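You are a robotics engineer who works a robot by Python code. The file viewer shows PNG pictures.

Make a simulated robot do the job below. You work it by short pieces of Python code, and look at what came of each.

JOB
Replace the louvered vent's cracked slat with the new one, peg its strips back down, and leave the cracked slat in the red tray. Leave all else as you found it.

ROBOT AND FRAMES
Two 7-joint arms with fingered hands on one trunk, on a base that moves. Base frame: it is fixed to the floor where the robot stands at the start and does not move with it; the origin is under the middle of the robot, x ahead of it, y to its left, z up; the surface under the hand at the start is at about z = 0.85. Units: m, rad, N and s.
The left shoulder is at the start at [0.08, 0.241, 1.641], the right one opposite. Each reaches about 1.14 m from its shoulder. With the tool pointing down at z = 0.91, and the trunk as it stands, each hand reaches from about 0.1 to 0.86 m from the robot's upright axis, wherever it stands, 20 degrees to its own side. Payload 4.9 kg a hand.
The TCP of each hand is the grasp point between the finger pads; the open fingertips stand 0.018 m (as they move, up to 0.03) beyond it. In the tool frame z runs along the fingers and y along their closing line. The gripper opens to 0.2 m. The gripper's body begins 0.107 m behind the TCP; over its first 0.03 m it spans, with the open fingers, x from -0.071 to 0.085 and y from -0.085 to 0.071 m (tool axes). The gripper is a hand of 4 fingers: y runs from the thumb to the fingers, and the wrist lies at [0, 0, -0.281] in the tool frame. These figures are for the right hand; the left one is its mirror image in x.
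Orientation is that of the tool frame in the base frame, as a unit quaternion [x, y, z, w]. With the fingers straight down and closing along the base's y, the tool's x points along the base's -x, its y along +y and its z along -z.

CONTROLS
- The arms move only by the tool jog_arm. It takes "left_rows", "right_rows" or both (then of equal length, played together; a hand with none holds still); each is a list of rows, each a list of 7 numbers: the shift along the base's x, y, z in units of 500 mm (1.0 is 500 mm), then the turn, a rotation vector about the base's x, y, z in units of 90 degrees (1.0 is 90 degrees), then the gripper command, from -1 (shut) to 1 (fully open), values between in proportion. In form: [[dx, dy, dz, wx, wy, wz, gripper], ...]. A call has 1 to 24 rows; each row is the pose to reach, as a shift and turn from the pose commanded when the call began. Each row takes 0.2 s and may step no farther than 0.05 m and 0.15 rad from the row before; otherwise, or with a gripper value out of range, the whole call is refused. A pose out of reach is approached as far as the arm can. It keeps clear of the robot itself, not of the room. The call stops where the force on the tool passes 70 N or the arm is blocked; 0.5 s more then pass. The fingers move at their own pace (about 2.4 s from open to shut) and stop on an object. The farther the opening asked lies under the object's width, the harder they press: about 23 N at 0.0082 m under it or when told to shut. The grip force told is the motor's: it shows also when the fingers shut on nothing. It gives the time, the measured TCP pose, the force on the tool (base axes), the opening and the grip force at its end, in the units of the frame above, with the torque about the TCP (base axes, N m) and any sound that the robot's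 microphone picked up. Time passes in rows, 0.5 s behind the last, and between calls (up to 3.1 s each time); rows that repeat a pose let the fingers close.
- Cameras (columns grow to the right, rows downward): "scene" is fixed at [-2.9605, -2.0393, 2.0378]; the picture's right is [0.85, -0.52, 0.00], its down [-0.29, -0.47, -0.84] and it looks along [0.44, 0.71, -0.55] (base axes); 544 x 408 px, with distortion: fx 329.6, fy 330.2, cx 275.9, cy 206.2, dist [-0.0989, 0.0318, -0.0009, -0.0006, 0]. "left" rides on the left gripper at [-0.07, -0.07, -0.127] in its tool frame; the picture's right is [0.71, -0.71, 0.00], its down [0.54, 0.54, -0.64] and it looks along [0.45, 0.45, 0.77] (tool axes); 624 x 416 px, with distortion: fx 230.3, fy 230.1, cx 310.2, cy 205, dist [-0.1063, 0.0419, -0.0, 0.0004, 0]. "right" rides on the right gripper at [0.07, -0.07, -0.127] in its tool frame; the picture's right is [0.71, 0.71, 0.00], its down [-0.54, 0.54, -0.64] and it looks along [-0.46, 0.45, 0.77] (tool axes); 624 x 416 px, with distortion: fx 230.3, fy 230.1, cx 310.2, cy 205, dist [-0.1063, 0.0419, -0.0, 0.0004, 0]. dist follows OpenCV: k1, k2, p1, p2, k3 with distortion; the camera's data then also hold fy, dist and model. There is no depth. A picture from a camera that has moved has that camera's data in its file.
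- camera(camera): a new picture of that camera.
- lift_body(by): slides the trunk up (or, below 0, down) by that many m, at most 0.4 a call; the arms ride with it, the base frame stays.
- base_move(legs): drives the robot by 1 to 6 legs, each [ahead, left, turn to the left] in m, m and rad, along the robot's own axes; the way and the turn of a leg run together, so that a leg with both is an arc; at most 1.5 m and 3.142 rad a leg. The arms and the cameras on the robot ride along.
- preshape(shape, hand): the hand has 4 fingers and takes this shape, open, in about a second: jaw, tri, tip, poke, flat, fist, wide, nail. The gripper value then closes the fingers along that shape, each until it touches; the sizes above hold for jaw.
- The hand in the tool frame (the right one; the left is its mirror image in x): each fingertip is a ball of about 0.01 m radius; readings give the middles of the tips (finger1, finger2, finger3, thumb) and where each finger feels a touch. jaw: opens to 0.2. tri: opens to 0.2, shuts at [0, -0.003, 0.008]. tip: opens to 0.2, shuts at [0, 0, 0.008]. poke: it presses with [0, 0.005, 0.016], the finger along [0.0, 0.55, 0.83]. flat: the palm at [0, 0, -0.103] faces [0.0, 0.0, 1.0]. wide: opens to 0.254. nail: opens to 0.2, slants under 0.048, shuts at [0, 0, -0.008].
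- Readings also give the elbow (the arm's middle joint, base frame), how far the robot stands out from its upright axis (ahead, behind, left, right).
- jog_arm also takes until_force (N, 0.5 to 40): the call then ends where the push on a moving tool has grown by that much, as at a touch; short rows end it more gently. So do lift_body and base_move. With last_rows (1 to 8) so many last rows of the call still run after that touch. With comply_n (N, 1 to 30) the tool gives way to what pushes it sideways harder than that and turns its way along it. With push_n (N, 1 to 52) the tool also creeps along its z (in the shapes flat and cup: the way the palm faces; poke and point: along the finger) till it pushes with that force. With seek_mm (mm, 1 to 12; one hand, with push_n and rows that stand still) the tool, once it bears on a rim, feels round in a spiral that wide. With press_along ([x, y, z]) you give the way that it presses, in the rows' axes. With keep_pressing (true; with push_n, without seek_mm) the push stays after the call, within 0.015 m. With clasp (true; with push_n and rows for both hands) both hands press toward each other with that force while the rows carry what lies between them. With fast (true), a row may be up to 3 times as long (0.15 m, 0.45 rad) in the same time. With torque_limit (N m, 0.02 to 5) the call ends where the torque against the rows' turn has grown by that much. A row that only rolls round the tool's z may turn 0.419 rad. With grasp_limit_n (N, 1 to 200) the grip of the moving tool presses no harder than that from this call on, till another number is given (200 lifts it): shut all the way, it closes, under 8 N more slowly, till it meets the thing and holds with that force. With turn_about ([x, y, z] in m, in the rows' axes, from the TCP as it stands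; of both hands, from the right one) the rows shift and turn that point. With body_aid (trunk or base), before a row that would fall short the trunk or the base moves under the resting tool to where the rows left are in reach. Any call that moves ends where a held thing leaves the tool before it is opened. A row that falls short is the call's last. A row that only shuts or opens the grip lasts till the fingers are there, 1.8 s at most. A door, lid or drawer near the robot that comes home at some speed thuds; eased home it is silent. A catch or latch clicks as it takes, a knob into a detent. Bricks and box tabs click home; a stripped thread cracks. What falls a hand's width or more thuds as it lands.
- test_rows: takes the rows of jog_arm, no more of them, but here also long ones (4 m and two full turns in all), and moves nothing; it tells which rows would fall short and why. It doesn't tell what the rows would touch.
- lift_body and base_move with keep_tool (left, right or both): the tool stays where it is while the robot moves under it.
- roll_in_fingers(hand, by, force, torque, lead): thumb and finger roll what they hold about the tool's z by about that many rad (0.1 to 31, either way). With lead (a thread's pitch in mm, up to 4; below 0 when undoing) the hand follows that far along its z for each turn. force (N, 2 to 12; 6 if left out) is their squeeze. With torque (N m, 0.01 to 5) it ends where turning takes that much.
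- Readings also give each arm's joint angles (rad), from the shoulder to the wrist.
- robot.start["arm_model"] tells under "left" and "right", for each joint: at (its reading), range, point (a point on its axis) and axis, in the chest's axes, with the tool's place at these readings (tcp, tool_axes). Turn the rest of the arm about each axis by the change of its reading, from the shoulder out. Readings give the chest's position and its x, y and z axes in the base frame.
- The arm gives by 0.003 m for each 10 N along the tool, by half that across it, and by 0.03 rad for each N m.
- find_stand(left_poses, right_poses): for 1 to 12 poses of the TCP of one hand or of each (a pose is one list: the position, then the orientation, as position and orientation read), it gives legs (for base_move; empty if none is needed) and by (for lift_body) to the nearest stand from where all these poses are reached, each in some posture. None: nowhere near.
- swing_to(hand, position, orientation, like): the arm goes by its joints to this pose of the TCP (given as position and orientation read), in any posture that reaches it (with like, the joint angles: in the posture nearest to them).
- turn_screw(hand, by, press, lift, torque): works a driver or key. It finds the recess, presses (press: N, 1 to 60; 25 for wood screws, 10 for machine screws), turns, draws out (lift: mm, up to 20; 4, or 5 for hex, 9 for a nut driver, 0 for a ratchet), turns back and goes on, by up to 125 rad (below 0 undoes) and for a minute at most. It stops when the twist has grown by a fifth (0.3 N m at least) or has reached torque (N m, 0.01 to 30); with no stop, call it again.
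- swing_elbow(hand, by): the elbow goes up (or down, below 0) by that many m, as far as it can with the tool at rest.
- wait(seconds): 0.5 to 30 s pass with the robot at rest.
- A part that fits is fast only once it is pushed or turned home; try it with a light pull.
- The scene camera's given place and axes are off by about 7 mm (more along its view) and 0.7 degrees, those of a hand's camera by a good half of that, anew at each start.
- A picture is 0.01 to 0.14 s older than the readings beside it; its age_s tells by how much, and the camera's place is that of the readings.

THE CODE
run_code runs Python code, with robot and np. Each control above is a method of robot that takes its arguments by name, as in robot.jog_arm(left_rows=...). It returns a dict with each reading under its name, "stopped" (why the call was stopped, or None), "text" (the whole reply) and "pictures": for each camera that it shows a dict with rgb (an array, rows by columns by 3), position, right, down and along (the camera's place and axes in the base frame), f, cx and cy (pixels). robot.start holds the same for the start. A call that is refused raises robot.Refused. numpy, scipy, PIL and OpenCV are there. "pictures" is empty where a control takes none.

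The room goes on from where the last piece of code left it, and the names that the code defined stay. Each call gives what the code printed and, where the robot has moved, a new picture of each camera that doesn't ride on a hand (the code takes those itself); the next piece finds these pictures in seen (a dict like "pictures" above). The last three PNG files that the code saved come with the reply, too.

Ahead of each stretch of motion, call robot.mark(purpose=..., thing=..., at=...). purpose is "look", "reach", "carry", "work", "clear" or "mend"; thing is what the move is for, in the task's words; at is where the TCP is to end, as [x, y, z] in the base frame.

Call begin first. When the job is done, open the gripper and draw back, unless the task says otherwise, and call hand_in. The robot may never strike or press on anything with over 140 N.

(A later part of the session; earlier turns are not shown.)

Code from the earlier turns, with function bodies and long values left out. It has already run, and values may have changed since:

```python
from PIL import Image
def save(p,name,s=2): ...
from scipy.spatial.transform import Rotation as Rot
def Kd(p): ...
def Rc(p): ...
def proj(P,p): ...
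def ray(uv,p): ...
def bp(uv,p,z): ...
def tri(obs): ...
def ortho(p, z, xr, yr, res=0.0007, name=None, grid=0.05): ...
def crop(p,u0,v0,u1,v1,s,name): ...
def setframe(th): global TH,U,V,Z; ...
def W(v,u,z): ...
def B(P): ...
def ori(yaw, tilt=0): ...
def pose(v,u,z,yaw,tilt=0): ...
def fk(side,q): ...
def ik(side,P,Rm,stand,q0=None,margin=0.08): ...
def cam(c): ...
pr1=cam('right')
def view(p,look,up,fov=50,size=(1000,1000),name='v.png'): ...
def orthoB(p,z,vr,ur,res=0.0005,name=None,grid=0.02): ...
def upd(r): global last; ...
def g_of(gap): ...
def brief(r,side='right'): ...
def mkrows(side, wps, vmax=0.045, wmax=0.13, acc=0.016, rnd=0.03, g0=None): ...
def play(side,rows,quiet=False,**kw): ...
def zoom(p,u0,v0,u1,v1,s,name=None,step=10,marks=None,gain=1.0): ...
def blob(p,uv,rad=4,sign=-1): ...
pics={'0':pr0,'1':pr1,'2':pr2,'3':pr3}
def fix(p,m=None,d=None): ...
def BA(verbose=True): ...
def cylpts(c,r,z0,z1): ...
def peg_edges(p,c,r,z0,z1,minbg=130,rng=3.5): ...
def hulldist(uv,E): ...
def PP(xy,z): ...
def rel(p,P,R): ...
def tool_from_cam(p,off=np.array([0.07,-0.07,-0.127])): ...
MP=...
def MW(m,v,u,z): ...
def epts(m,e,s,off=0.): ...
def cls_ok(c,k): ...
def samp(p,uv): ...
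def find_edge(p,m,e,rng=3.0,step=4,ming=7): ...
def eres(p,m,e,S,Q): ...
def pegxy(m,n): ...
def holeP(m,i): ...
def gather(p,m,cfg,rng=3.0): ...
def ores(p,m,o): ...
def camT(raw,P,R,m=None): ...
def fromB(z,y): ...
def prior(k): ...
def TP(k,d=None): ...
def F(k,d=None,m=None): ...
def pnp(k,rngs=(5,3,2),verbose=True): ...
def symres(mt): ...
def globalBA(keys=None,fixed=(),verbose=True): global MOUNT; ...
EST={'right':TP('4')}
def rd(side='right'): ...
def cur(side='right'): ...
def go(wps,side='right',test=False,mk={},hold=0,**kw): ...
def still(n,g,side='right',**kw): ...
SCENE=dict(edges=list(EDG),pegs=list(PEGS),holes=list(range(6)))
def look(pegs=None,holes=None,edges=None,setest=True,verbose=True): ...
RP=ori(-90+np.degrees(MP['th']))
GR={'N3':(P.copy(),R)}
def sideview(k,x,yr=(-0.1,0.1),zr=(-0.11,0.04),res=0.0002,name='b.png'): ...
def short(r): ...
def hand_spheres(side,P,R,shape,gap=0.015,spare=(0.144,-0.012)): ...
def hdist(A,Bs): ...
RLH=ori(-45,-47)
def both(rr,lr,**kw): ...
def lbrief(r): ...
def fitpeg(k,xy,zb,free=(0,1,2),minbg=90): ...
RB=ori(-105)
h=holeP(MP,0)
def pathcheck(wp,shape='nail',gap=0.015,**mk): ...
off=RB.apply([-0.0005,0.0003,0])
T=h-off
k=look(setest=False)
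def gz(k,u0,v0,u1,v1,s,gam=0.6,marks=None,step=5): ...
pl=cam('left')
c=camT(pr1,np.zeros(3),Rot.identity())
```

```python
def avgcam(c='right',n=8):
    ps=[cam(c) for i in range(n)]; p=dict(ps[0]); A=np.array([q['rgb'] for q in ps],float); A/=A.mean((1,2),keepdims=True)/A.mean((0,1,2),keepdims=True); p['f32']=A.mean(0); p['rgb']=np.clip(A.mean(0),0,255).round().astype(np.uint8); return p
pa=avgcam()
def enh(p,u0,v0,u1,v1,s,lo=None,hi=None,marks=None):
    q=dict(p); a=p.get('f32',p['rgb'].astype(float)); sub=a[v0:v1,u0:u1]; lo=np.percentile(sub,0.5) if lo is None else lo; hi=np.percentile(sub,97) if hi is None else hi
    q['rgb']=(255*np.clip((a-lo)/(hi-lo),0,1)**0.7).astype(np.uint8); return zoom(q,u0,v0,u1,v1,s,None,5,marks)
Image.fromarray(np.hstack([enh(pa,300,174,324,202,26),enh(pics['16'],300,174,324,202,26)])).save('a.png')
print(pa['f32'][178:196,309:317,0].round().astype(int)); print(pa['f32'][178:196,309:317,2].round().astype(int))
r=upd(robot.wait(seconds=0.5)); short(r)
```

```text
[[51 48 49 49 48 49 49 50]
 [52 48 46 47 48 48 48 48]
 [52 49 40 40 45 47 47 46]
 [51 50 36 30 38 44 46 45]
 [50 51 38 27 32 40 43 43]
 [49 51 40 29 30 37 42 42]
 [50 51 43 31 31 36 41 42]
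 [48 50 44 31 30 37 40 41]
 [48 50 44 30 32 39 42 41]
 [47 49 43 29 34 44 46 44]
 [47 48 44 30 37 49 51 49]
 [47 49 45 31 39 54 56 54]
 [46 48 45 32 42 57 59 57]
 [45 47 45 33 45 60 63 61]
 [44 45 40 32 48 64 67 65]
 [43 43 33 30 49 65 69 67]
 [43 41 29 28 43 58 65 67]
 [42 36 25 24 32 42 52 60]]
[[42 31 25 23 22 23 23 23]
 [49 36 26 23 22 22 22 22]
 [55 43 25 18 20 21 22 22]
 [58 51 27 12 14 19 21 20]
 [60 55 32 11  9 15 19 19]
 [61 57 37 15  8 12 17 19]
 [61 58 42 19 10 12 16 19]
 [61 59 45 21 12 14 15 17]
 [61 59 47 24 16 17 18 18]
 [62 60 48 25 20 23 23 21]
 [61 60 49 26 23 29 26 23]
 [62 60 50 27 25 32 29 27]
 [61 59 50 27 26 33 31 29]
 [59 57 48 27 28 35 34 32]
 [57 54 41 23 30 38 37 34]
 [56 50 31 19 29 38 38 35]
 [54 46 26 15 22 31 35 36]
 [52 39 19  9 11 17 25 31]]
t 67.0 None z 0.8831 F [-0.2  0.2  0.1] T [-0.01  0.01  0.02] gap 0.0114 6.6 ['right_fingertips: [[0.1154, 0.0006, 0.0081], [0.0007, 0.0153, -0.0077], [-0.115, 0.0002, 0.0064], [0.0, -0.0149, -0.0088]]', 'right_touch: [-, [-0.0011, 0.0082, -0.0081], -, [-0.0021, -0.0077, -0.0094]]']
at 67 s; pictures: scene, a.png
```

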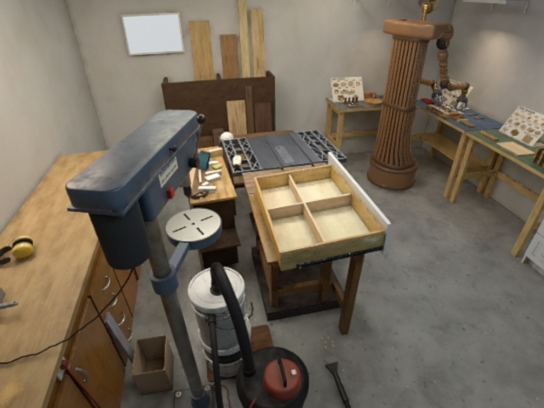

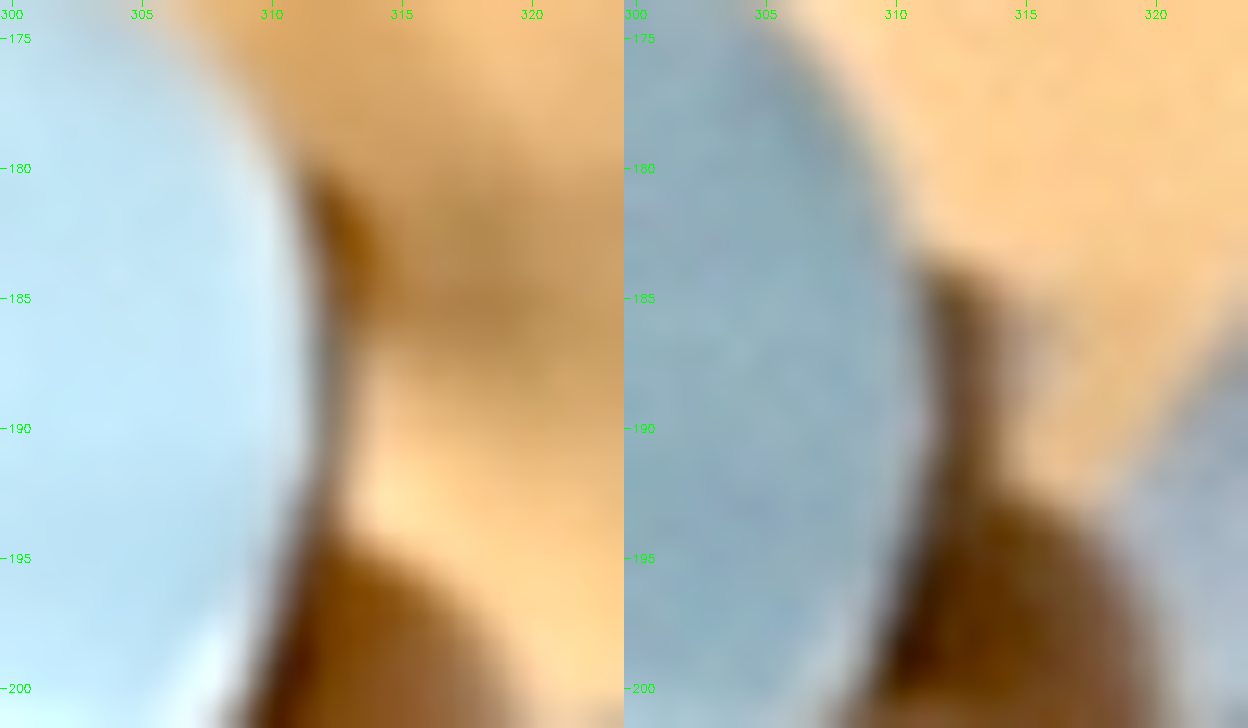

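```python
robot.mark(purpose='mend',thing='peg to the peg block',at=(h+Z*0.004).tolist())
P,R=TP('17'); EST['right']=(P,RB); T=P+RB.apply([0.0018,-0.0012,0])
r=go([(PP(T,0.8848),RB,-1,0.002),(PP(T,0.8785),RB,-1,0.0013)],until_force=2.5,mk=dict(rnd=0.001,acc=0.004),grasp_limit_n=200)
k=look(setest=False); Image.fromarray(enh(pics[k],288,170,330,226,16)).save('a.png'); print(proj(h,F(k)))
```

```text
t 68.6 stop None | B [0.7828 0.3215 0.8772] z-> [ 0.001 -0.001 -1.   ] y-> [ 0.965 -0.264  0.002] | F [-1.2  0.5  0.1] T [-0.01  0.01 -0.01] | gap 0.0111 gf 23.0
    right_fingertips: [[0.1155, 0.0002, 0.0056], [-0.0001, 0.0139, -0.0084], [-0.1155, 0.0001, 0.0057], [0.0, -0.0127, -0.0088]]
    right_touch: [-, [-0.0012, 0.0078, -0.0088], -, [-0.0017, -0.0073, -0.0092]]
    right_joint angles: [0.126, 0.319, -0.101, 1.185, 0.031, -1.501, 0.562]
    right joints allow a turn about the tool's z of: [2.618, -4.189]
pic 18 TCP [0.7824 0.3218 0.8785] z-> [ 0.0048 -0.0016 -1.    ] y-> [ 0.9646 -0.2638  0.0051] d [-0.4  0.9  0.9 -2.  -4.  -1.4] n 117 med 0.23 sd [0.12 0.12 0.19]
   vs tracked [ 0.7 -0.2 -0. ] [-1.6 -4.8 -5.2]
[308.57160336 189.77771782]
at 69 s; pictures: scene, a.png
```

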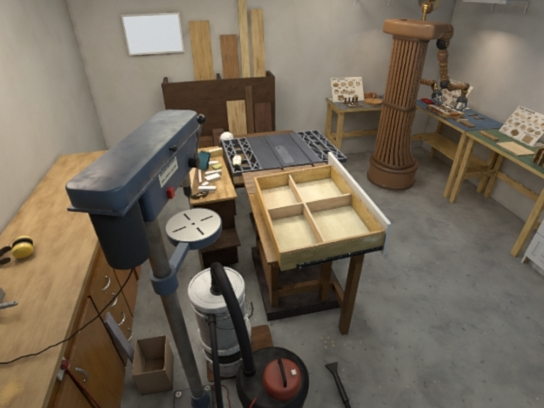

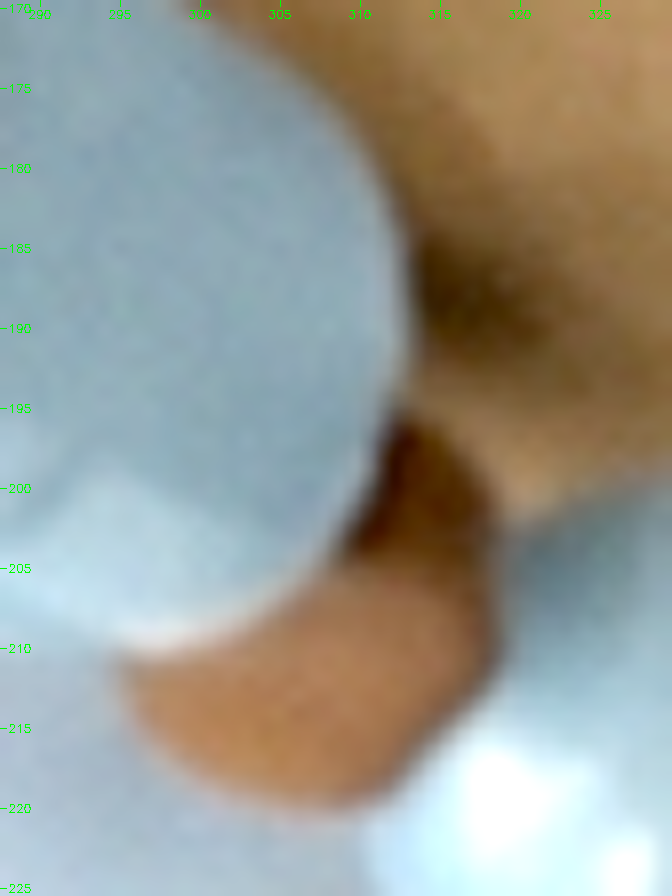

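```python
def clearance(wp,shape='nail',gap=0.024,**mk):
    rows=mkrows('right',wp,**mk); P0,R0=cur(); HL=hand_spheres('left',*rd('left'),'jaw',0.0); out=[]
    rows=np.vstack([np.zeros(7),rows]); t=np.linspace(0,len(rows)-1,3*len(rows)); rows=np.stack([np.interp(t,np.arange(len(rows)),rows[:,j]) for j in range(7)],1)
    for rw in rows: out.append(hdist(hand_spheres('right',P0+rw[:3]*0.5,Rot.from_rotvec(rw[3:6]*np.pi/2)*R0,shape,gap),HL)[0])
    return min(out)
def sgo(wp,mk={},need=0.01,**kw):
    c=clearance(wp,**mk)
    if c<need: raise RuntimeError('hands too near: %.3f'%c)
    return go(wp,mk=mk,**kw)
G24=g_of(0.024)
P,R=cur()
robot.mark(purpose='carry',thing='peg to the peg block',at=(h+Z*0.002).tolist())
r=go([(PP(P,0.8705),RB,-1,0.004)],quiet=True); short(r)
robot.mark(purpose='clear',thing='peg in the peg block',at=(h+Z*0.06).tolist())
r=still(1,G24,quiet=True); short(r)
k=look(holes=range(1,6)); Image.fromarray(enh(pics[k],280,170,340,230,14)).save('a.png')
pg=pegxy(MP,'N2')
robot.mark(purpose='reach',thing='middle peg of the near strip',at=PP(pg,0.9).tolist())
wp=[(PP(P,0.925),RB,G24,0.03),(W(0.70,0.29,0.945),ori(-100),G24),(W(0.58,0.295,0.945),ori(-90),G24),(PP(pg,0.935),RP,G24,0.03),(PP(pg,0.912),RP,G24,0.015)]
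print(clearance(wp)); r=sgo(wp); lbrief(r)
k=look(); save(pics[k],'r.png'); print(B(fitpeg(k,pg,MP['zS'],free=(0,1))[0]),B(PP(pg,0)))
```

```text
t 69.5 None z 0.8699 F [-0.1  2.2  0.8] T [-0.05  0.02 -0.01] gap 0.0111 23.3 ['right_fingertips: [[0.1155, 0.0002, 0.0056], [-0.0001, 0.0139, -0.0084], [-0.1155, 0.0001, 0.0057], [0.0, -0.0127, -0.0088]]', 'right_touch: [-, [-0.001, 0.0078, -0.0091], -, [-0.0009, -0.0071, -0.0086]]']
t 71.0 None z 0.87 F [-0.1  0.2  0.2] T [ 0.02  0.01 -0.01] gap 0.025 0.1 ['right_fingertips: [[0.1447, -0.0002, -0.0119], [0.0001, 0.0221, -0.0083], [-0.1446, 0.0001, -0.0119], [0.0006, -0.0217, -0.0077]]']
pic 19 TCP [0.782  0.3212 0.8708] z-> [ 0.0051 -0.0022 -1.    ] y-> [ 0.9644 -0.2645  0.0055] d [-0.7  0.7  1.1 -2.5 -4.  -0.5] n 102 med 0.27 sd [0.12 0.12 0.18]
   vs tracked [ 0.4 -0.8  0.3] [-2.2 -5.1 -5.9]
0.0329
t 74.3 stop None | B [0.5243 0.3498 0.9102] z-> [-0.013 -0.001 -1.   ] y-> [ 1.    -0.005 -0.013] | F [ 0.3  0.2 -0.3] T [-0.02  0.    0.03] | gap 0.025 gf 0.1
    right_fingertips: [[0.146, 0.0003, -0.013], [0.0001, 0.0221, -0.0083], [-0.1447, -0.0004, -0.0107], [0.0006, -0.0217, -0.0077]]
    right_joint angles: [0.061, -0.209, -0.222, 1.866, -0.04, -1.67, 0.482]
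    right joints allow a turn about the tool's z of: [2.618, -3.665]
L None [0.6283 0.4976 0.9142] F [-0.3 -0.4 19.5] T [-0.01  0.24  0.02] 0.0002 ['left_fingertips: [[-0.0077, 0.0002, 0.0095], [0.0006, 0.0056, 0.0088], [0.0106, -0.0031, 0.0078], [0.0, -0.0076, 0.0087]]']
pic 20 TCP [0.5247 0.3512 0.9101] z-> [-1.270e-02  5.000e-04 -9.999e-01] y-> [ 0.9999 -0.0044 -0.0127] d [ 0.3  1.2 -0.6 -0.1  0.7  0.7] n 257 med 0.21 sd [0.11 0.17 0.16]
   vs tracked [ 0.8  0.2 -1.9] [ 0.5 12.7 -1.5]
[0.52415193 0.35115686 0.90032837] [0.52384271 0.35099714 0.        ]
at 74 s; pictures: scene, a.png, r.png
```

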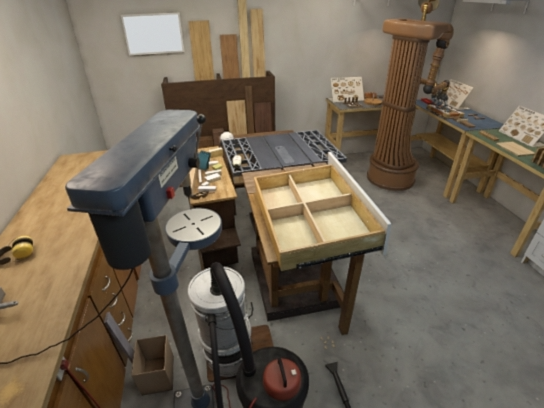

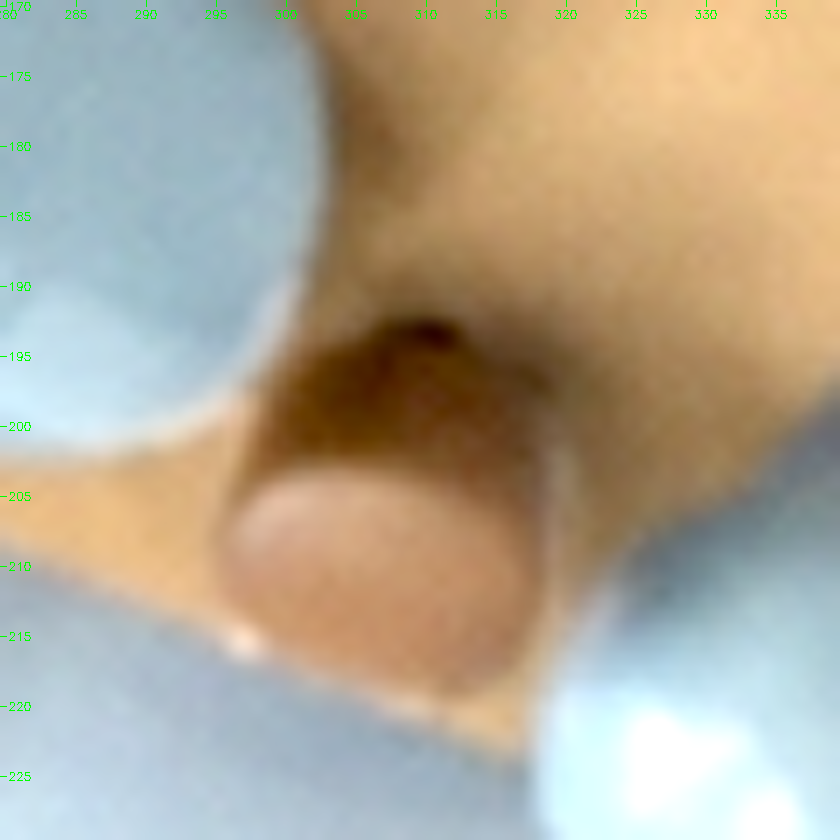

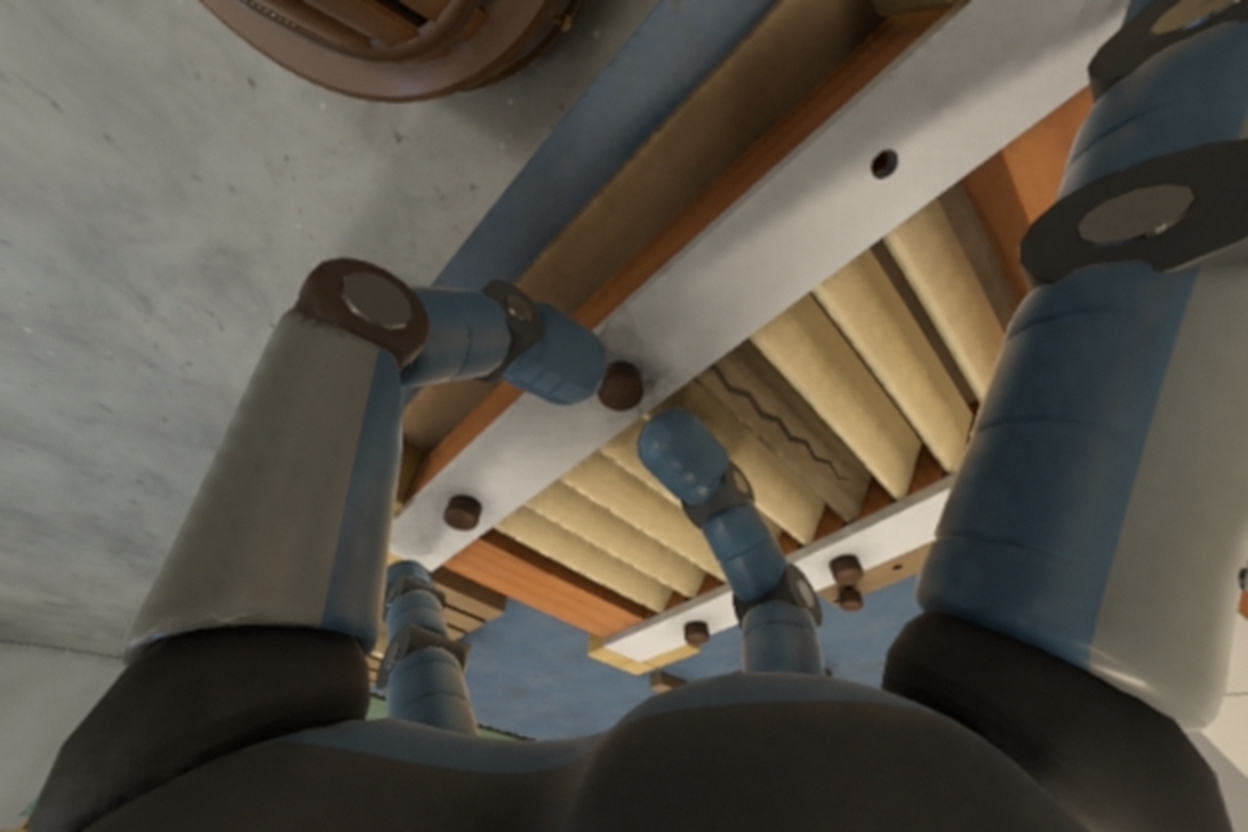

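```python
def grasp_peg(name,R,xy=None):
    xy=pegxy(MP,name) if xy is None else xy
    robot.mark(purpose='reach',thing='peg',at=PP(xy,0.9).tolist())
    go([(PP(xy,0.9012),R,G24,0.008)],quiet=True)
    r=still(2,G24,quiet=True,push_n=7); short(r)
    robot.mark(purpose='work',thing='peg',at=PP(xy,0.935).tolist())
    r=still(2,-1,quiet=True,push_n=7,grasp_limit_n=200); short(r)
    SCENE['pegs'].remove(name)
    k=look(); GR[name]=(k,)+TP(k); EST['right']=(cur()[0],R); print('peg in tool',R.inv().apply(PP(xy,0)-PP(TP(k)[0],0)).round(4)); return k
k=grasp_peg('N2',RP)
P,R=cur()
r=go([(P+Z*0.009,RP,-1,0.003)],quiet=True,mk=dict(acc=0.003)); short(r); lbrief(r)
k2=look(setest=False)
Image.fromarray(np.hstack([gz(k_,280,165,340,230,11) for k_ in (k,k2)])).save('a.png')
```

```text
t 76.2 None z 0.9014 F [ 0.1 -0.1  3.7] T [ 0.02 -0.    0.02] gap 0.0246 0.1 ['right_fingertips: [[0.146, 0.0003, -0.013], [-0.0001, 0.0217, -0.0097], [-0.1447, -0.0004, -0.0107], [-0.0004, -0.0207, -0.0083]]', 'right_touch: [-, [0.0006, 0.0164, 0.0011], -, [0.0008, -0.0136, 0.0003]]']
t 77.1 None z 0.9009 F [ 0.1 -0.1  7.6] T [-0.03 -0.02 -0.03] gap 0.0143 22.8 ['right_fingertips: [[0.1437, -0.0004, -0.0115], [0.0008, 0.016, -0.0095], [-0.1413, 0.0004, -0.0095], [0.0, -0.0135, -0.0097]]', 'right_touch: [-, [-0.0006, 0.0099, -0.0072], -, [-0.0015, -0.0096, -0.0071]]']
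pic 21 TCP [0.524  0.3523 0.8997] z-> [ 0.0014 -0.0021 -1.    ] y-> [1.0e+00 7.0e-04 1.4e-03] d [ 1.4  0.3 -1.1 -1.9  0.4 -0.9] n 226 med 0.26 sd [0.14 0.31 0.25]
   vs tracked [ 1.7 -0.2 -1.2] [-0.9  0.2 -1.2]
peg in tool [-0.0013 -0.0001  0.    ]
t 80.4 None z 0.9071 F [ 1.3  0.4 -1. ] T [-0.03  0.02 -0.01] gap 0.0106 18.8 ['right_fingertips: [[0.1303, 0.0004, -0.0014], [0.0003, 0.0148, -0.0072], [-0.1289, -0.0002, -0.0009], [-0.0005, -0.0133, -0.0077]]', 'right_touch: [[0.1304, 0.0, 0.007], [-0.0021, 0.0082, 0.0004], [-0.1288, 0.0004, 0.0079], [-0.0018, -0.0086, -0.0001]]']
L None [0.6283 0.4976 0.9142] F [-0.8 -0.9 20.1] T [ 0.03  0.25 -0.01] 0.0002 ['left_fingertips: [[-0.0077, 0.0002, 0.0095], [0.0007, 0.0063, 0.0069], [0.0106, -0.0031, 0.0078], [0.0, -0.0076, 0.0087]]']
pic 22 TCP [0.5238 0.3512 0.9068] z-> [ 0.0029 -0.0013 -1.    ] y-> [1.     0.0012 0.0029] d [ 0.9  0.7 -0.2 -0.  -2.  -0.5] n 230 med 0.25 sd [0.11 0.35 0.26]
   vs tracked [-0.1 -1.1 -1.9] [-1.3 -2.9  4.1]
at 80 s; pictures: scene, a.png
```

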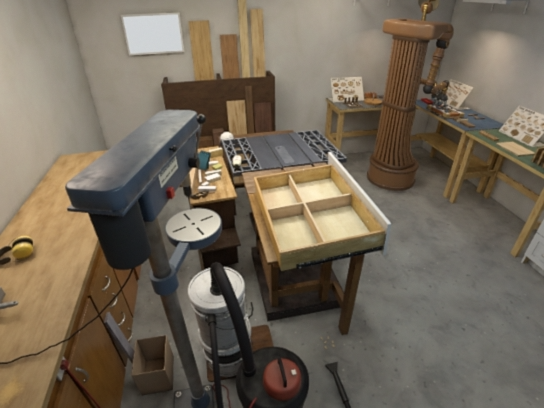

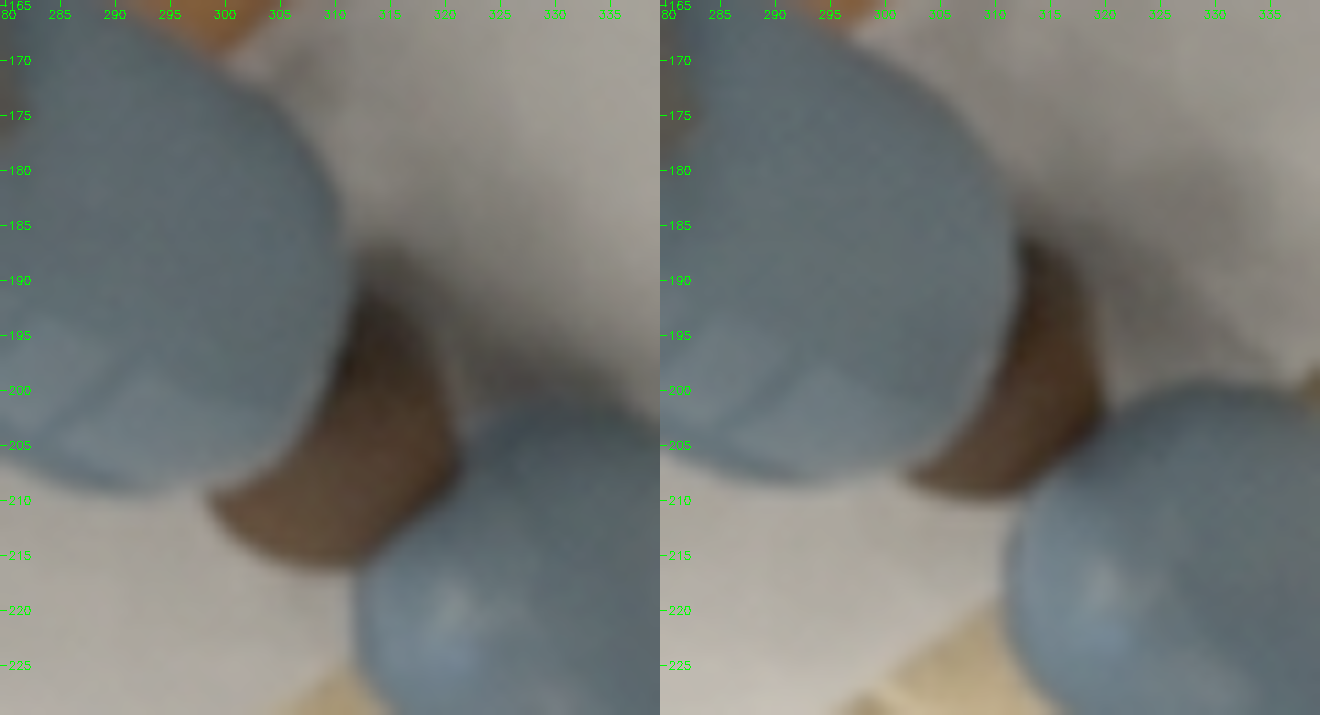

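```python
r=upd(robot.wait(seconds=2.0)); short(r)
k3=look(setest=False)
Image.fromarray(np.hstack([gz(k_,280,165,340,230,11,marks=proj(cylpts(pg,MP['rP'],MP['zS']+0.001,MP['zT'])[::2],F(k_))) for k_ in (k2,k3)])).save('a.png')
pl=cam('left'); save(pl,'l.png')
```

```text
t 84.4 None z 0.9092 F [-0.1  0.1  4.2] T [-0.09 -0.   -0.01] gap 0.0083 22.7 ['right_fingertips: [[0.128, -0.0005, 0.0011], [0.0004, 0.0143, -0.0081], [-0.1224, 0.0003, 0.0009], [0.0003, -0.013, -0.0081]]', 'right_touch: [[0.1281, -0.0005, 0.0085], [-0.0018, 0.0084, -0.0005], [-0.1231, 0.0002, 0.0098], [-0.002, -0.0084, 0.001]]']
pic 23 TCP [0.5233 0.3521 0.9095] z-> [-5.0e-04 -3.8e-03 -1.0e+00] y-> [ 1.e+00  0.e+00 -5.e-04] d [-0.1  1.6 -0.6  0.3  1.8 -0.9] n 236 med 0.24 sd [0.11 0.19 0.13]
   vs tracked [-0.7 -0.2  0.8] [-3.8  0.5  3. ]
at 87 s; pictures: scene, a.png, l.png
```

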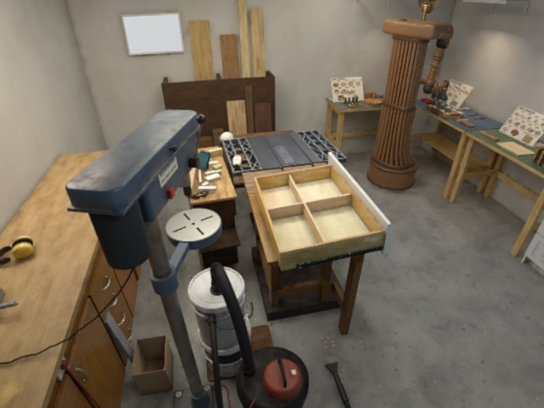

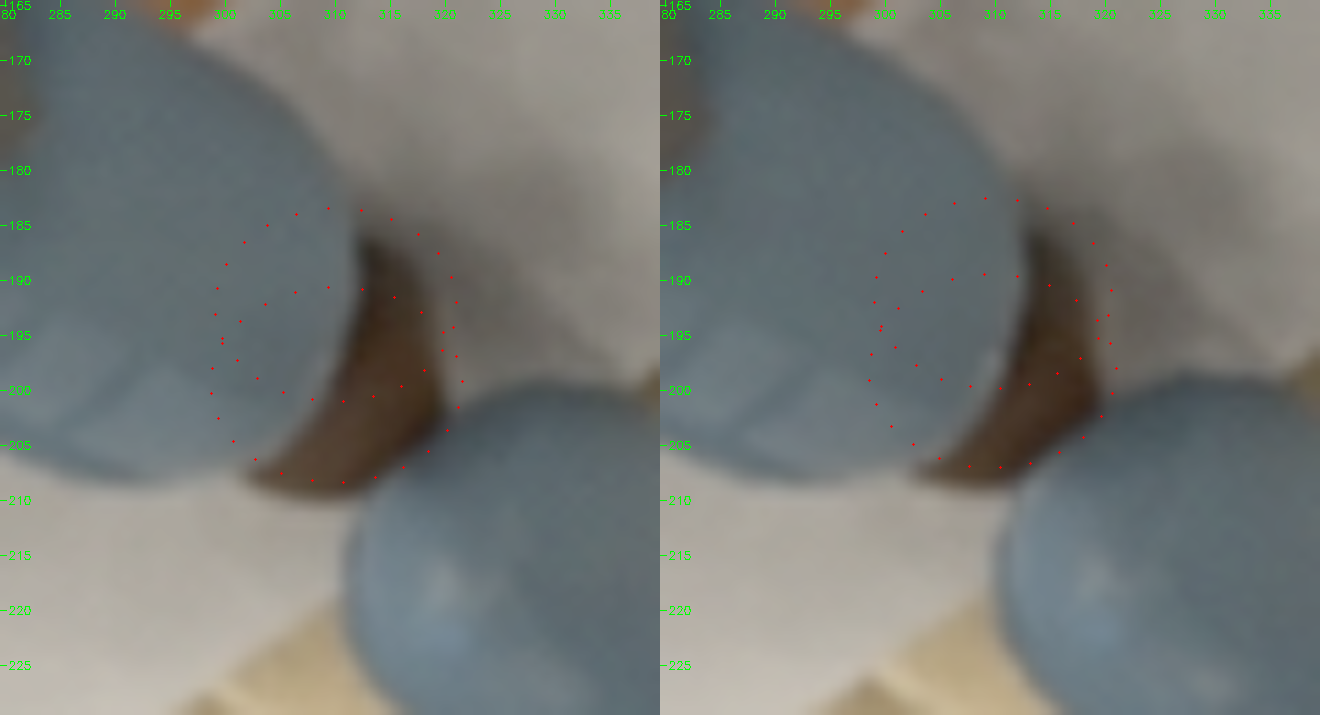

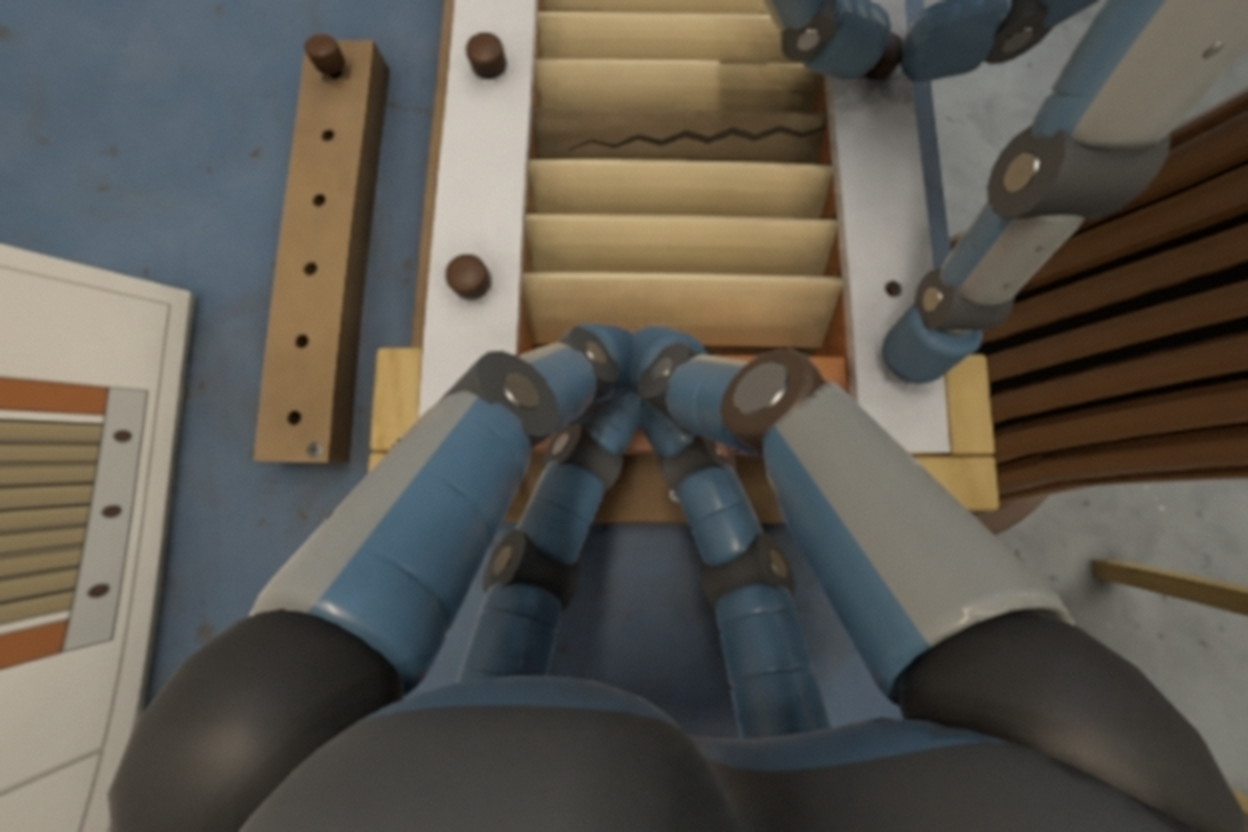

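```python
robot.mark(purpose='work',thing='middle peg of the near strip',at=PP(pg,0.935).tolist())
EST['right']=(TP(k3)[0]-Z*0.0013,RP)
r=still(1,G24,quiet=True)
r=go([(PP(pg,0.9008),RP,G24,0.008)],quiet=True); short(r)
r=still(2,-1,quiet=True,push_n=4); short(r)
P,R=cur(); EST['right']=(P,RP)
r=go([(P+Z*0.010,RP,-1,0.003)],quiet=True,mk=dict(acc=0.003)); short(r); lbrief(r)
k2=look()
Image.fromarray(np.hstack([gz(k_,280,165,340,230,11,marks=proj(cylpts(pg,MP['rP'],MP['zS']+0.001,MP['zT'])[::2],F(k_))) for k_ in (k,k2)])).save('a.png')
```

```text
t 89.9 None z 0.9015 F [-0.4  0.7  3.9] T [-0.03  0.03  0.02] gap 0.0243 0.1 ['right_fingertips: [[0.146, -0.0003, -0.013], [0.0001, 0.0208, -0.0084], [-0.1459, 0.0001, -0.0134], [-0.0002, -0.0214, -0.0079]]', 'right_touch: [-, [0.0002, 0.0154, 0.0005], -, [0.0013, -0.0149, 0.0007]]']
t 90.8 None z 0.9014 F [-0.4  0.2  5.8] T [-0.03 -0.   -0.01] gap 0.0135 22.9 ['right_fingertips: [[0.1437, 0.0001, -0.0123], [-0.0004, 0.0167, -0.0092], [-0.1451, 0.0002, -0.0125], [0.0005, -0.0148, -0.0091]]', 'right_touch: [-, [-0.0007, 0.0105, -0.0074], -, [-0.0011, -0.0086, -0.0057]]']
t 92.2 None z 0.9108 F [-0.5  0.3  4.3] T [-0.04 -0.01 -0.03] gap 0.012 20.4 ['right_fingertips: [[0.1237, -0.0001, 0.0025], [0.0013, 0.015, -0.0091], [-0.1219, -0.0006, 0.0029], [-0.0003, -0.0135, -0.0091]]', 'right_touch: [[0.1241, 0.0003, 0.0114], [-0.0003, 0.0089, -0.0087], [-0.1217, 0.0002, 0.0115], [-0.0009, -0.0081, -0.009]]', 'heard: pop']
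L None [0.6283 0.4977 0.9142] F [-1.2 -0.7 20.1] T [-0.04  0.24  0.02] 0.0002 ['left_fingertips: [[-0.0077, 0.0002, 0.0095], [0.001, 0.0062, 0.0081], [0.0106, -0.0031, 0.0078], [0.0, -0.0076, 0.0087]]']
pic 24 TCP [0.5236 0.3505 0.9112] z-> [ 0.e+00 -5.e-04 -1.e+00] y-> [1.e+00 3.e-04 0.e+00] d [ 0.3  0.5  0.2  0.3  1.6 -1.9] n 240 med 0.24 sd [0.11 0.19 0.12]
   vs tracked [ 0.6 -0.1 -0.2] [-0.5 -0.   3.2]
at 92 s; pictures: scene, a.png
```

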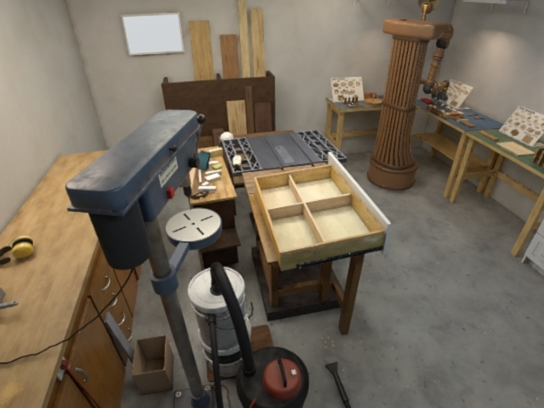

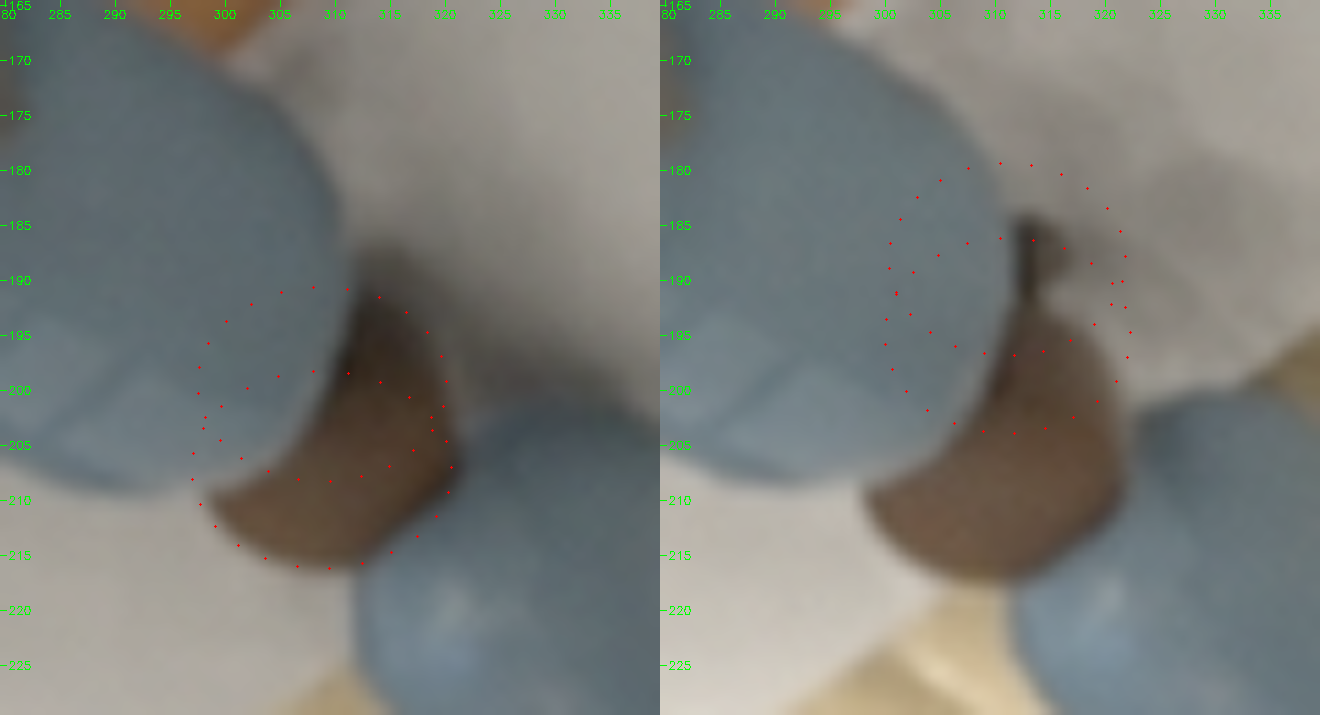

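```python
P,R=cur(); h=holeP(MP,1)
robot.mark(purpose='carry',thing='peg to the peg block',at=(h+Z*0.003).tolist())
wp=[(PP(P,0.945),RP,-1,0.02),(W(0.58,0.30,0.955),ori(-92),-1),(W(0.72,0.305,0.95),ori(-102),-1),(h+Z*0.065,RB,-1,0.03),(h+Z*0.027,RB,-1,0.015)]
r=sgo(wp,quiet=True); short(r)
SCENE['holes']=[1,2,3,4,5]
k=look(holes=range(2,6)); Image.fromarray(enh(pics[k],288,165,330,226,16,marks=proj(h,F(k)))).save('a.png'); print(proj(h,F(k)))
```

```text
t 95.5 None z 0.8946 F [0.3 0.2 0. ] T [ 0.03  0.03 -0.01] gap 0.0116 9.9 ['right_fingertips: [[0.1128, 0.0006, 0.0069], [0.0013, 0.015, -0.0091], [-0.1143, 0.0003, 0.0076], [0.0002, -0.0144, -0.0077]]', 'right_touch: [-, [-0.0007, 0.0077, -0.008], -, [-0.0005, -0.0076, -0.0091]]']
pic 25 TCP [0.7824 0.356  0.8939] z-> [ 0.0052 -0.0032 -1.    ] y-> [ 0.9663 -0.2575  0.0059] d [ 0.2  0.1 -0.3 -3.7 -3.4 -0.5] n 140 med 0.29 sd [0.11 0.15 0.14]
   vs tracked [ 0.3 -0.1 -1.3] [-3.2 -5.2  1.3]
[309.93258028 175.96301514]
at 96 s; pictures: scene, a.png
```

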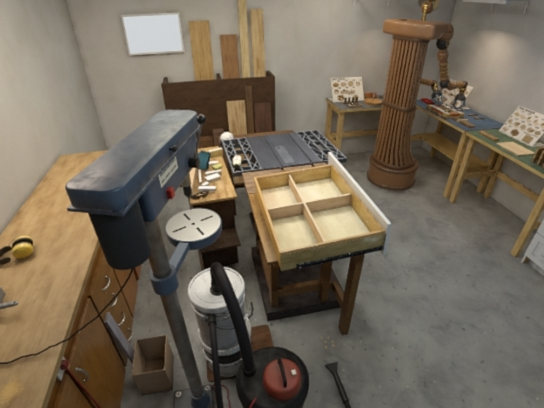

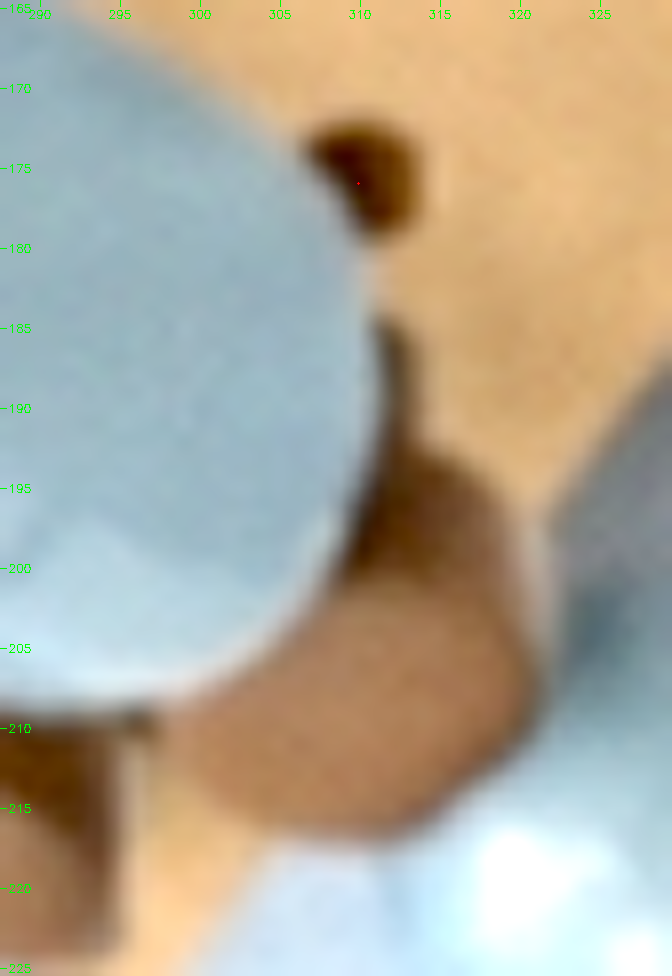

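```python
def insert_block(h,R,off,zend=0.8715):
    T=h-R.apply([off[0],off[1],0]); EST['right']=(cur()[0],cur()[1])
    r=go([(PP(T,0.8865),R,-1,0.005),(PP(T,0.881),R,-1,0.0015),(PP(T,zend),R,-1,0.004)],until_force=3,mk=dict(rnd=0.001,acc=0.004),quiet=True); short(r); return r
r=insert_block(h,RB,(-0.0009,0.0))
k=look(holes=range(2,6),setest=False); Image.fromarray(enh(pics[k],288,165,330,226,16,marks=proj(h,F(k)))).save('a.png'); print(proj(h,F(k)))
```

```text
t 99.7 None z 0.871 F [ 0.3 -0.6  0.8] T [0.01 0.01 0.01] gap 0.0117 10.1 ['right_fingertips: [[0.1147, 0.0001, 0.0071], [0.0013, 0.015, -0.0091], [-0.1146, 0.0003, 0.0051], [0.0002, -0.0144, -0.0077]]', 'right_touch: [-, [-0.0013, 0.0075, -0.0077], -, [-0.0018, -0.0071, -0.0085]]']
pic 26 TCP [0.781  0.3575 0.8713] z-> [-0.0043 -0.0015 -1.    ] y-> [ 0.966  -0.2585 -0.0038] d [ 0.4  1.1 -0.4 -2.2 -1.6 -0.3] n 119 med 0.23 sd [0.08 0.09 0.12]
   vs tracked [-1.3  0.4 -0.2] [-1.5  4.3  0.3]
[310.76671672 196.40826423]
at 100 s; pictures: scene, a.png
```

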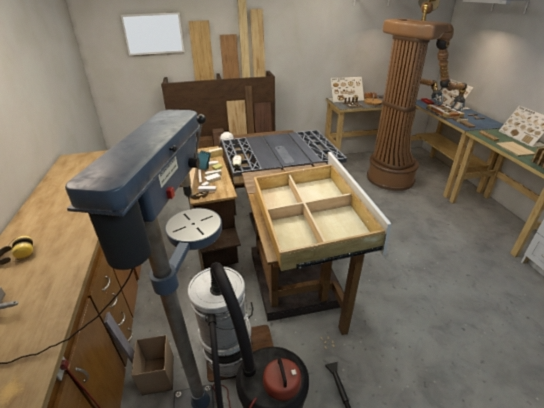

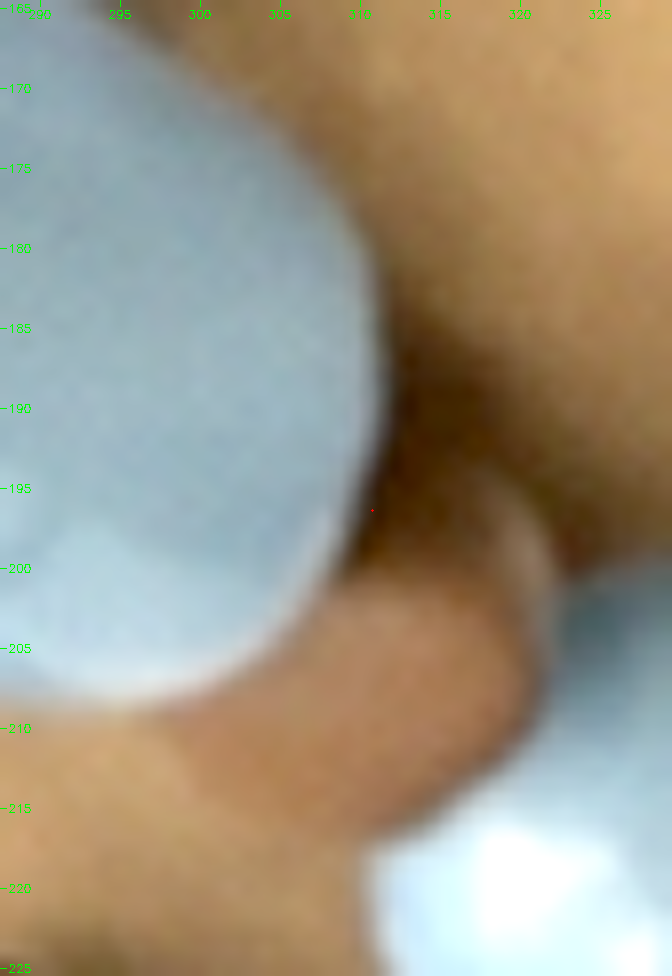

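```python
robot.mark(purpose='clear',thing='peg in the peg block',at=(h+Z*0.06).tolist())
EST['right']=TP(k)
r=still(1,G24,quiet=True); short(r); SCENE['holes']=[2,3,4,5]
for vl in (0.628,0.59,0.575):
    HL=hand_spheres('left',W(vl,0.498,0.914),RLH,'jaw',0.0)
    for nm in ('F2','F3'):
        print(vl,nm,[(yaw,min(hdist(hand_spheres('right',PP(pegxy(MP,nm),z),ori(yaw),'nail',0.024),HL)[0] for z in (0.9,0.92,0.945)).item()) for yaw in (-120,-105,-90,-60,-45,-30,-15,0,15,30,60,75,90)])
for nm,pos in (('slats',(0.606,0.42)),('N',(0.524,0.45)),('F',(0.69,0.45))):
    HL=hand_spheres('left',W(*pos,0.914),RLH,'jaw',0.0)
    for n2 in ('N1','F1'): print(nm,n2,[(yaw,min(hdist(hand_spheres('right',PP(pegxy(MP,n2),z),ori(yaw),'nail',0.024),HL)[0] for z in (0.9,0.92,0.945)).item()) for yaw in (-105,-90,-75,-45,0)])
```

```text
t 101.3 None z 0.8711 F [-0.  -0.1 -0.1] T [0.02 0.03 0.03] gap 0.0238 0.0 ['right_fingertips: [[0.1443, 0.0, -0.0123], [0.0002, 0.0225, -0.0086], [-0.1431, 0.0003, -0.0116], [-0.0001, -0.0221, -0.0082]]']
0.628 F2 [(-120, 0.0413), (-105, 0.0433), (-90, 0.0083), (-60, -0.0118), (-45, 0.022), (-30, 0.0592), (-15, 0.0734), (0, 0.0614), (15, 0.0563), (30, 0.0594), (60, 0.078), (75, 0.0433), (90, 0.0083)]
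0.628 F3 [(-120, -0.0243), (-105, -0.0293), (-90, -0.0356), (-60, -0.0134), (-45, -0.0201), (-30, -0.0224), (-15, -0.0028), (0, 0.0015), (15, -0.0146), (30, -0.0222), (60, -0.0116), (75, 0.0009), (90, -0.0089)]
0.59 F2 [(-120, 0.0584), (-105, 0.0567), (-90, 0.0433), (-60, -0.0038), (-45, 0.0108), (-30, 0.0429), (-15, 0.0803), (0, 0.0845), (15, 0.0746), (30, 0.071), (60, 0.0863), (75, 0.0791), (90, 0.0433)]
0.59 F3 [(-120, -0.0038), (-105, -0.0137), (-90, -0.0137), (-60, -0.0183), (-45, -0.0212), (-30, -0.02), (-15, -0.0162), (0, 0.0127), (15, 0.0219), (30, 0.0064), (60, -0.0038), (75, 0.006), (90, 0.0208)]
0.575 F2 [(-120, 0.0658), (-105, 0.0621), (-90, 0.0578), (-60, 0.0058), (-45, 0.0111), (-30, 0.0404), (-15, 0.0766), (0, 0.0945), (15, 0.0841), (30, 0.0791), (60, 0.0902), (75, 0.0936), (90, 0.0578)]
0.575 F3 [(-120, 0.0061), (-105, -0.0033), (-90, -0.0052), (-60, -0.0148), (-45, -0.0218), (-30, -0.0193), (-15, -0.0189), (0, 0.0126), (15, 0.0332), (30, 0.0213), (60, 0.0061), (75, 0.0136), (90, 0.0272)]
slats N1 [(-105, 0.0123), (-90, 0.036), (-75, 0.0703), (-45, 0.092), (0, 0.0904)]
slats F1 [(-105, 0.0704), (-90, 0.0373), (-75, 0.0135), (-45, 0.0337), (0, 0.0914)]
N N1 [(-105, 0.0333), (-90, 0.0203), (-75, 0.0338), (-45, 0.1002), (0, 0.0992)]
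N F1 [(-105, 0.1244), (-90, 0.1224), (-75, 0.0933), (-45, 0.0791), (0, 0.1649)]
F N1 [(-105, 0.0937), (-90, 0.1229), (-75, 0.1588), (-45, 0.1515), (0, 0.1645)]
F F1 [(-105, 0.0338), (-90, 0.0207), (-75, 0.0342), (-45, 0.1005), (0, 0.0997)]
at 101 s; pictures: scene
```

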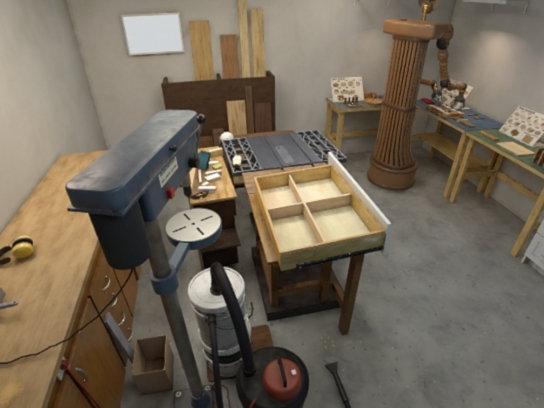

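```python
HL=hand_spheres('left',W(0.562,0.498,0.914),RLH,'jaw',0.0)
print([(yaw,min(hdist(hand_spheres('right',PP(pegxy(MP,'F3'),z),ori(yaw),'nail',0.024),HL)[0] for z in (0.9,0.92,0.945)).item()) for yaw in (-140,-130,-125,-120,-110)])
def hold_at(v,u,zs,N,lift=0.012,via=None):
    EST['left']=(rd('left')[0],RLH); P=B(EST['left'][0])
    robot.mark(purpose='reach',thing='frame of the louvered vent',at=W(v,u,zs+0.02).tolist())
    zt=max(P[2],zs+0.02)+lift
    go([(W(P[0],P[1],zt),RLH,-1),(W(v,u,zt),RLH,-1),(W(v,u,zs+0.0235),RLH,-1,0.01)],side='left',quiet=True,mk=dict(vmax=0.03,rnd=0.014))
    robot.mark(purpose='work',thing='frame of the louvered vent',at=W(v,u,zs+0.02).tolist())
    r=still(3,-1,side='left',quiet=True,push_n=N,press_along=[0,0,-1],keep_pressing=True); lbrief(r)
hold_at(0.563,0.498,MP['zF'],30)
pg=pegxy(MP,'F2'); P,R=cur()
robot.mark(purpose='reach',thing='middle peg of the far strip',at=PP(pg,0.9).tolist())
wp=[(PP(P,0.935),RB,G24,0.03),(PP(pg,0.94),RP,G24,0.03),(PP(pg,0.912),RP,G24,0.015)]
r=sgo(wp,quiet=True); short(r); lbrief(r)
k=look(); save(pics[k],'r.png'); print(B(fitpeg(k,pg,MP['zS'],free=(0,1))[0]),B(PP(pg,0)))
```

```text
[(-140, 0.0245), (-130, 0.0178), (-125, 0.0162), (-120, 0.0159), (-110, 0.0123)]
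L None [0.5633 0.494  0.9163] F [ 3.5 -2.2 24.2] T [0.54 0.65 0.05] 0.0002 ['left_fingertips: [[-0.0077, 0.0002, 0.0095], [0.0001, 0.0051, 0.0093], [0.0102, -0.0032, 0.0092], [0.0, -0.0076, 0.0087]]', 'left_touch: [-, -, [0.0337, 0.0025, -0.0032], -]']
t 106.0 None z 0.9139 F [0.4 0.3 0.6] T [ 0.01 -0.02 -0.02] gap 0.0238 0.1 ['right_fingertips: [[0.1463, 0.0001, -0.0135], [0.0002, 0.0225, -0.0086], [-0.146, 0.0004, -0.0132], [-0.0001, -0.0221, -0.0082]]']
L None [0.5636 0.4941 0.916 ] F [ 2.8 -2.7 29.1] T [0.57 0.61 0.05] 0.0002 ['left_fingertips: [[-0.0067, -0.0002, 0.0093], [0.0006, 0.0065, 0.0079], [0.0102, -0.0032, 0.0092], [0.0002, -0.0087, 0.0085]]', 'left_touch: [-, -, [0.0338, 0.0029, -0.0035], -]']
pic 27 TCP [0.6911 0.349  0.9131] z-> [-3.0e-04  4.7e-03 -1.0e+00] y-> [ 1.0e+00 -2.7e-03 -3.0e-04] d [ 0.4  0.6 -0.8  0.5 -1.3  0.3] n 220 med 0.13 sd [0.13 0.17 0.12]
   vs tracked [ 1.2 -1.5  1.1] [4.7 0.3 0.3]
[0.69022589 0.35019846 0.90032837] [0.68990622 0.35051388 0.        ]
at 106 s; pictures: scene, r.png
```

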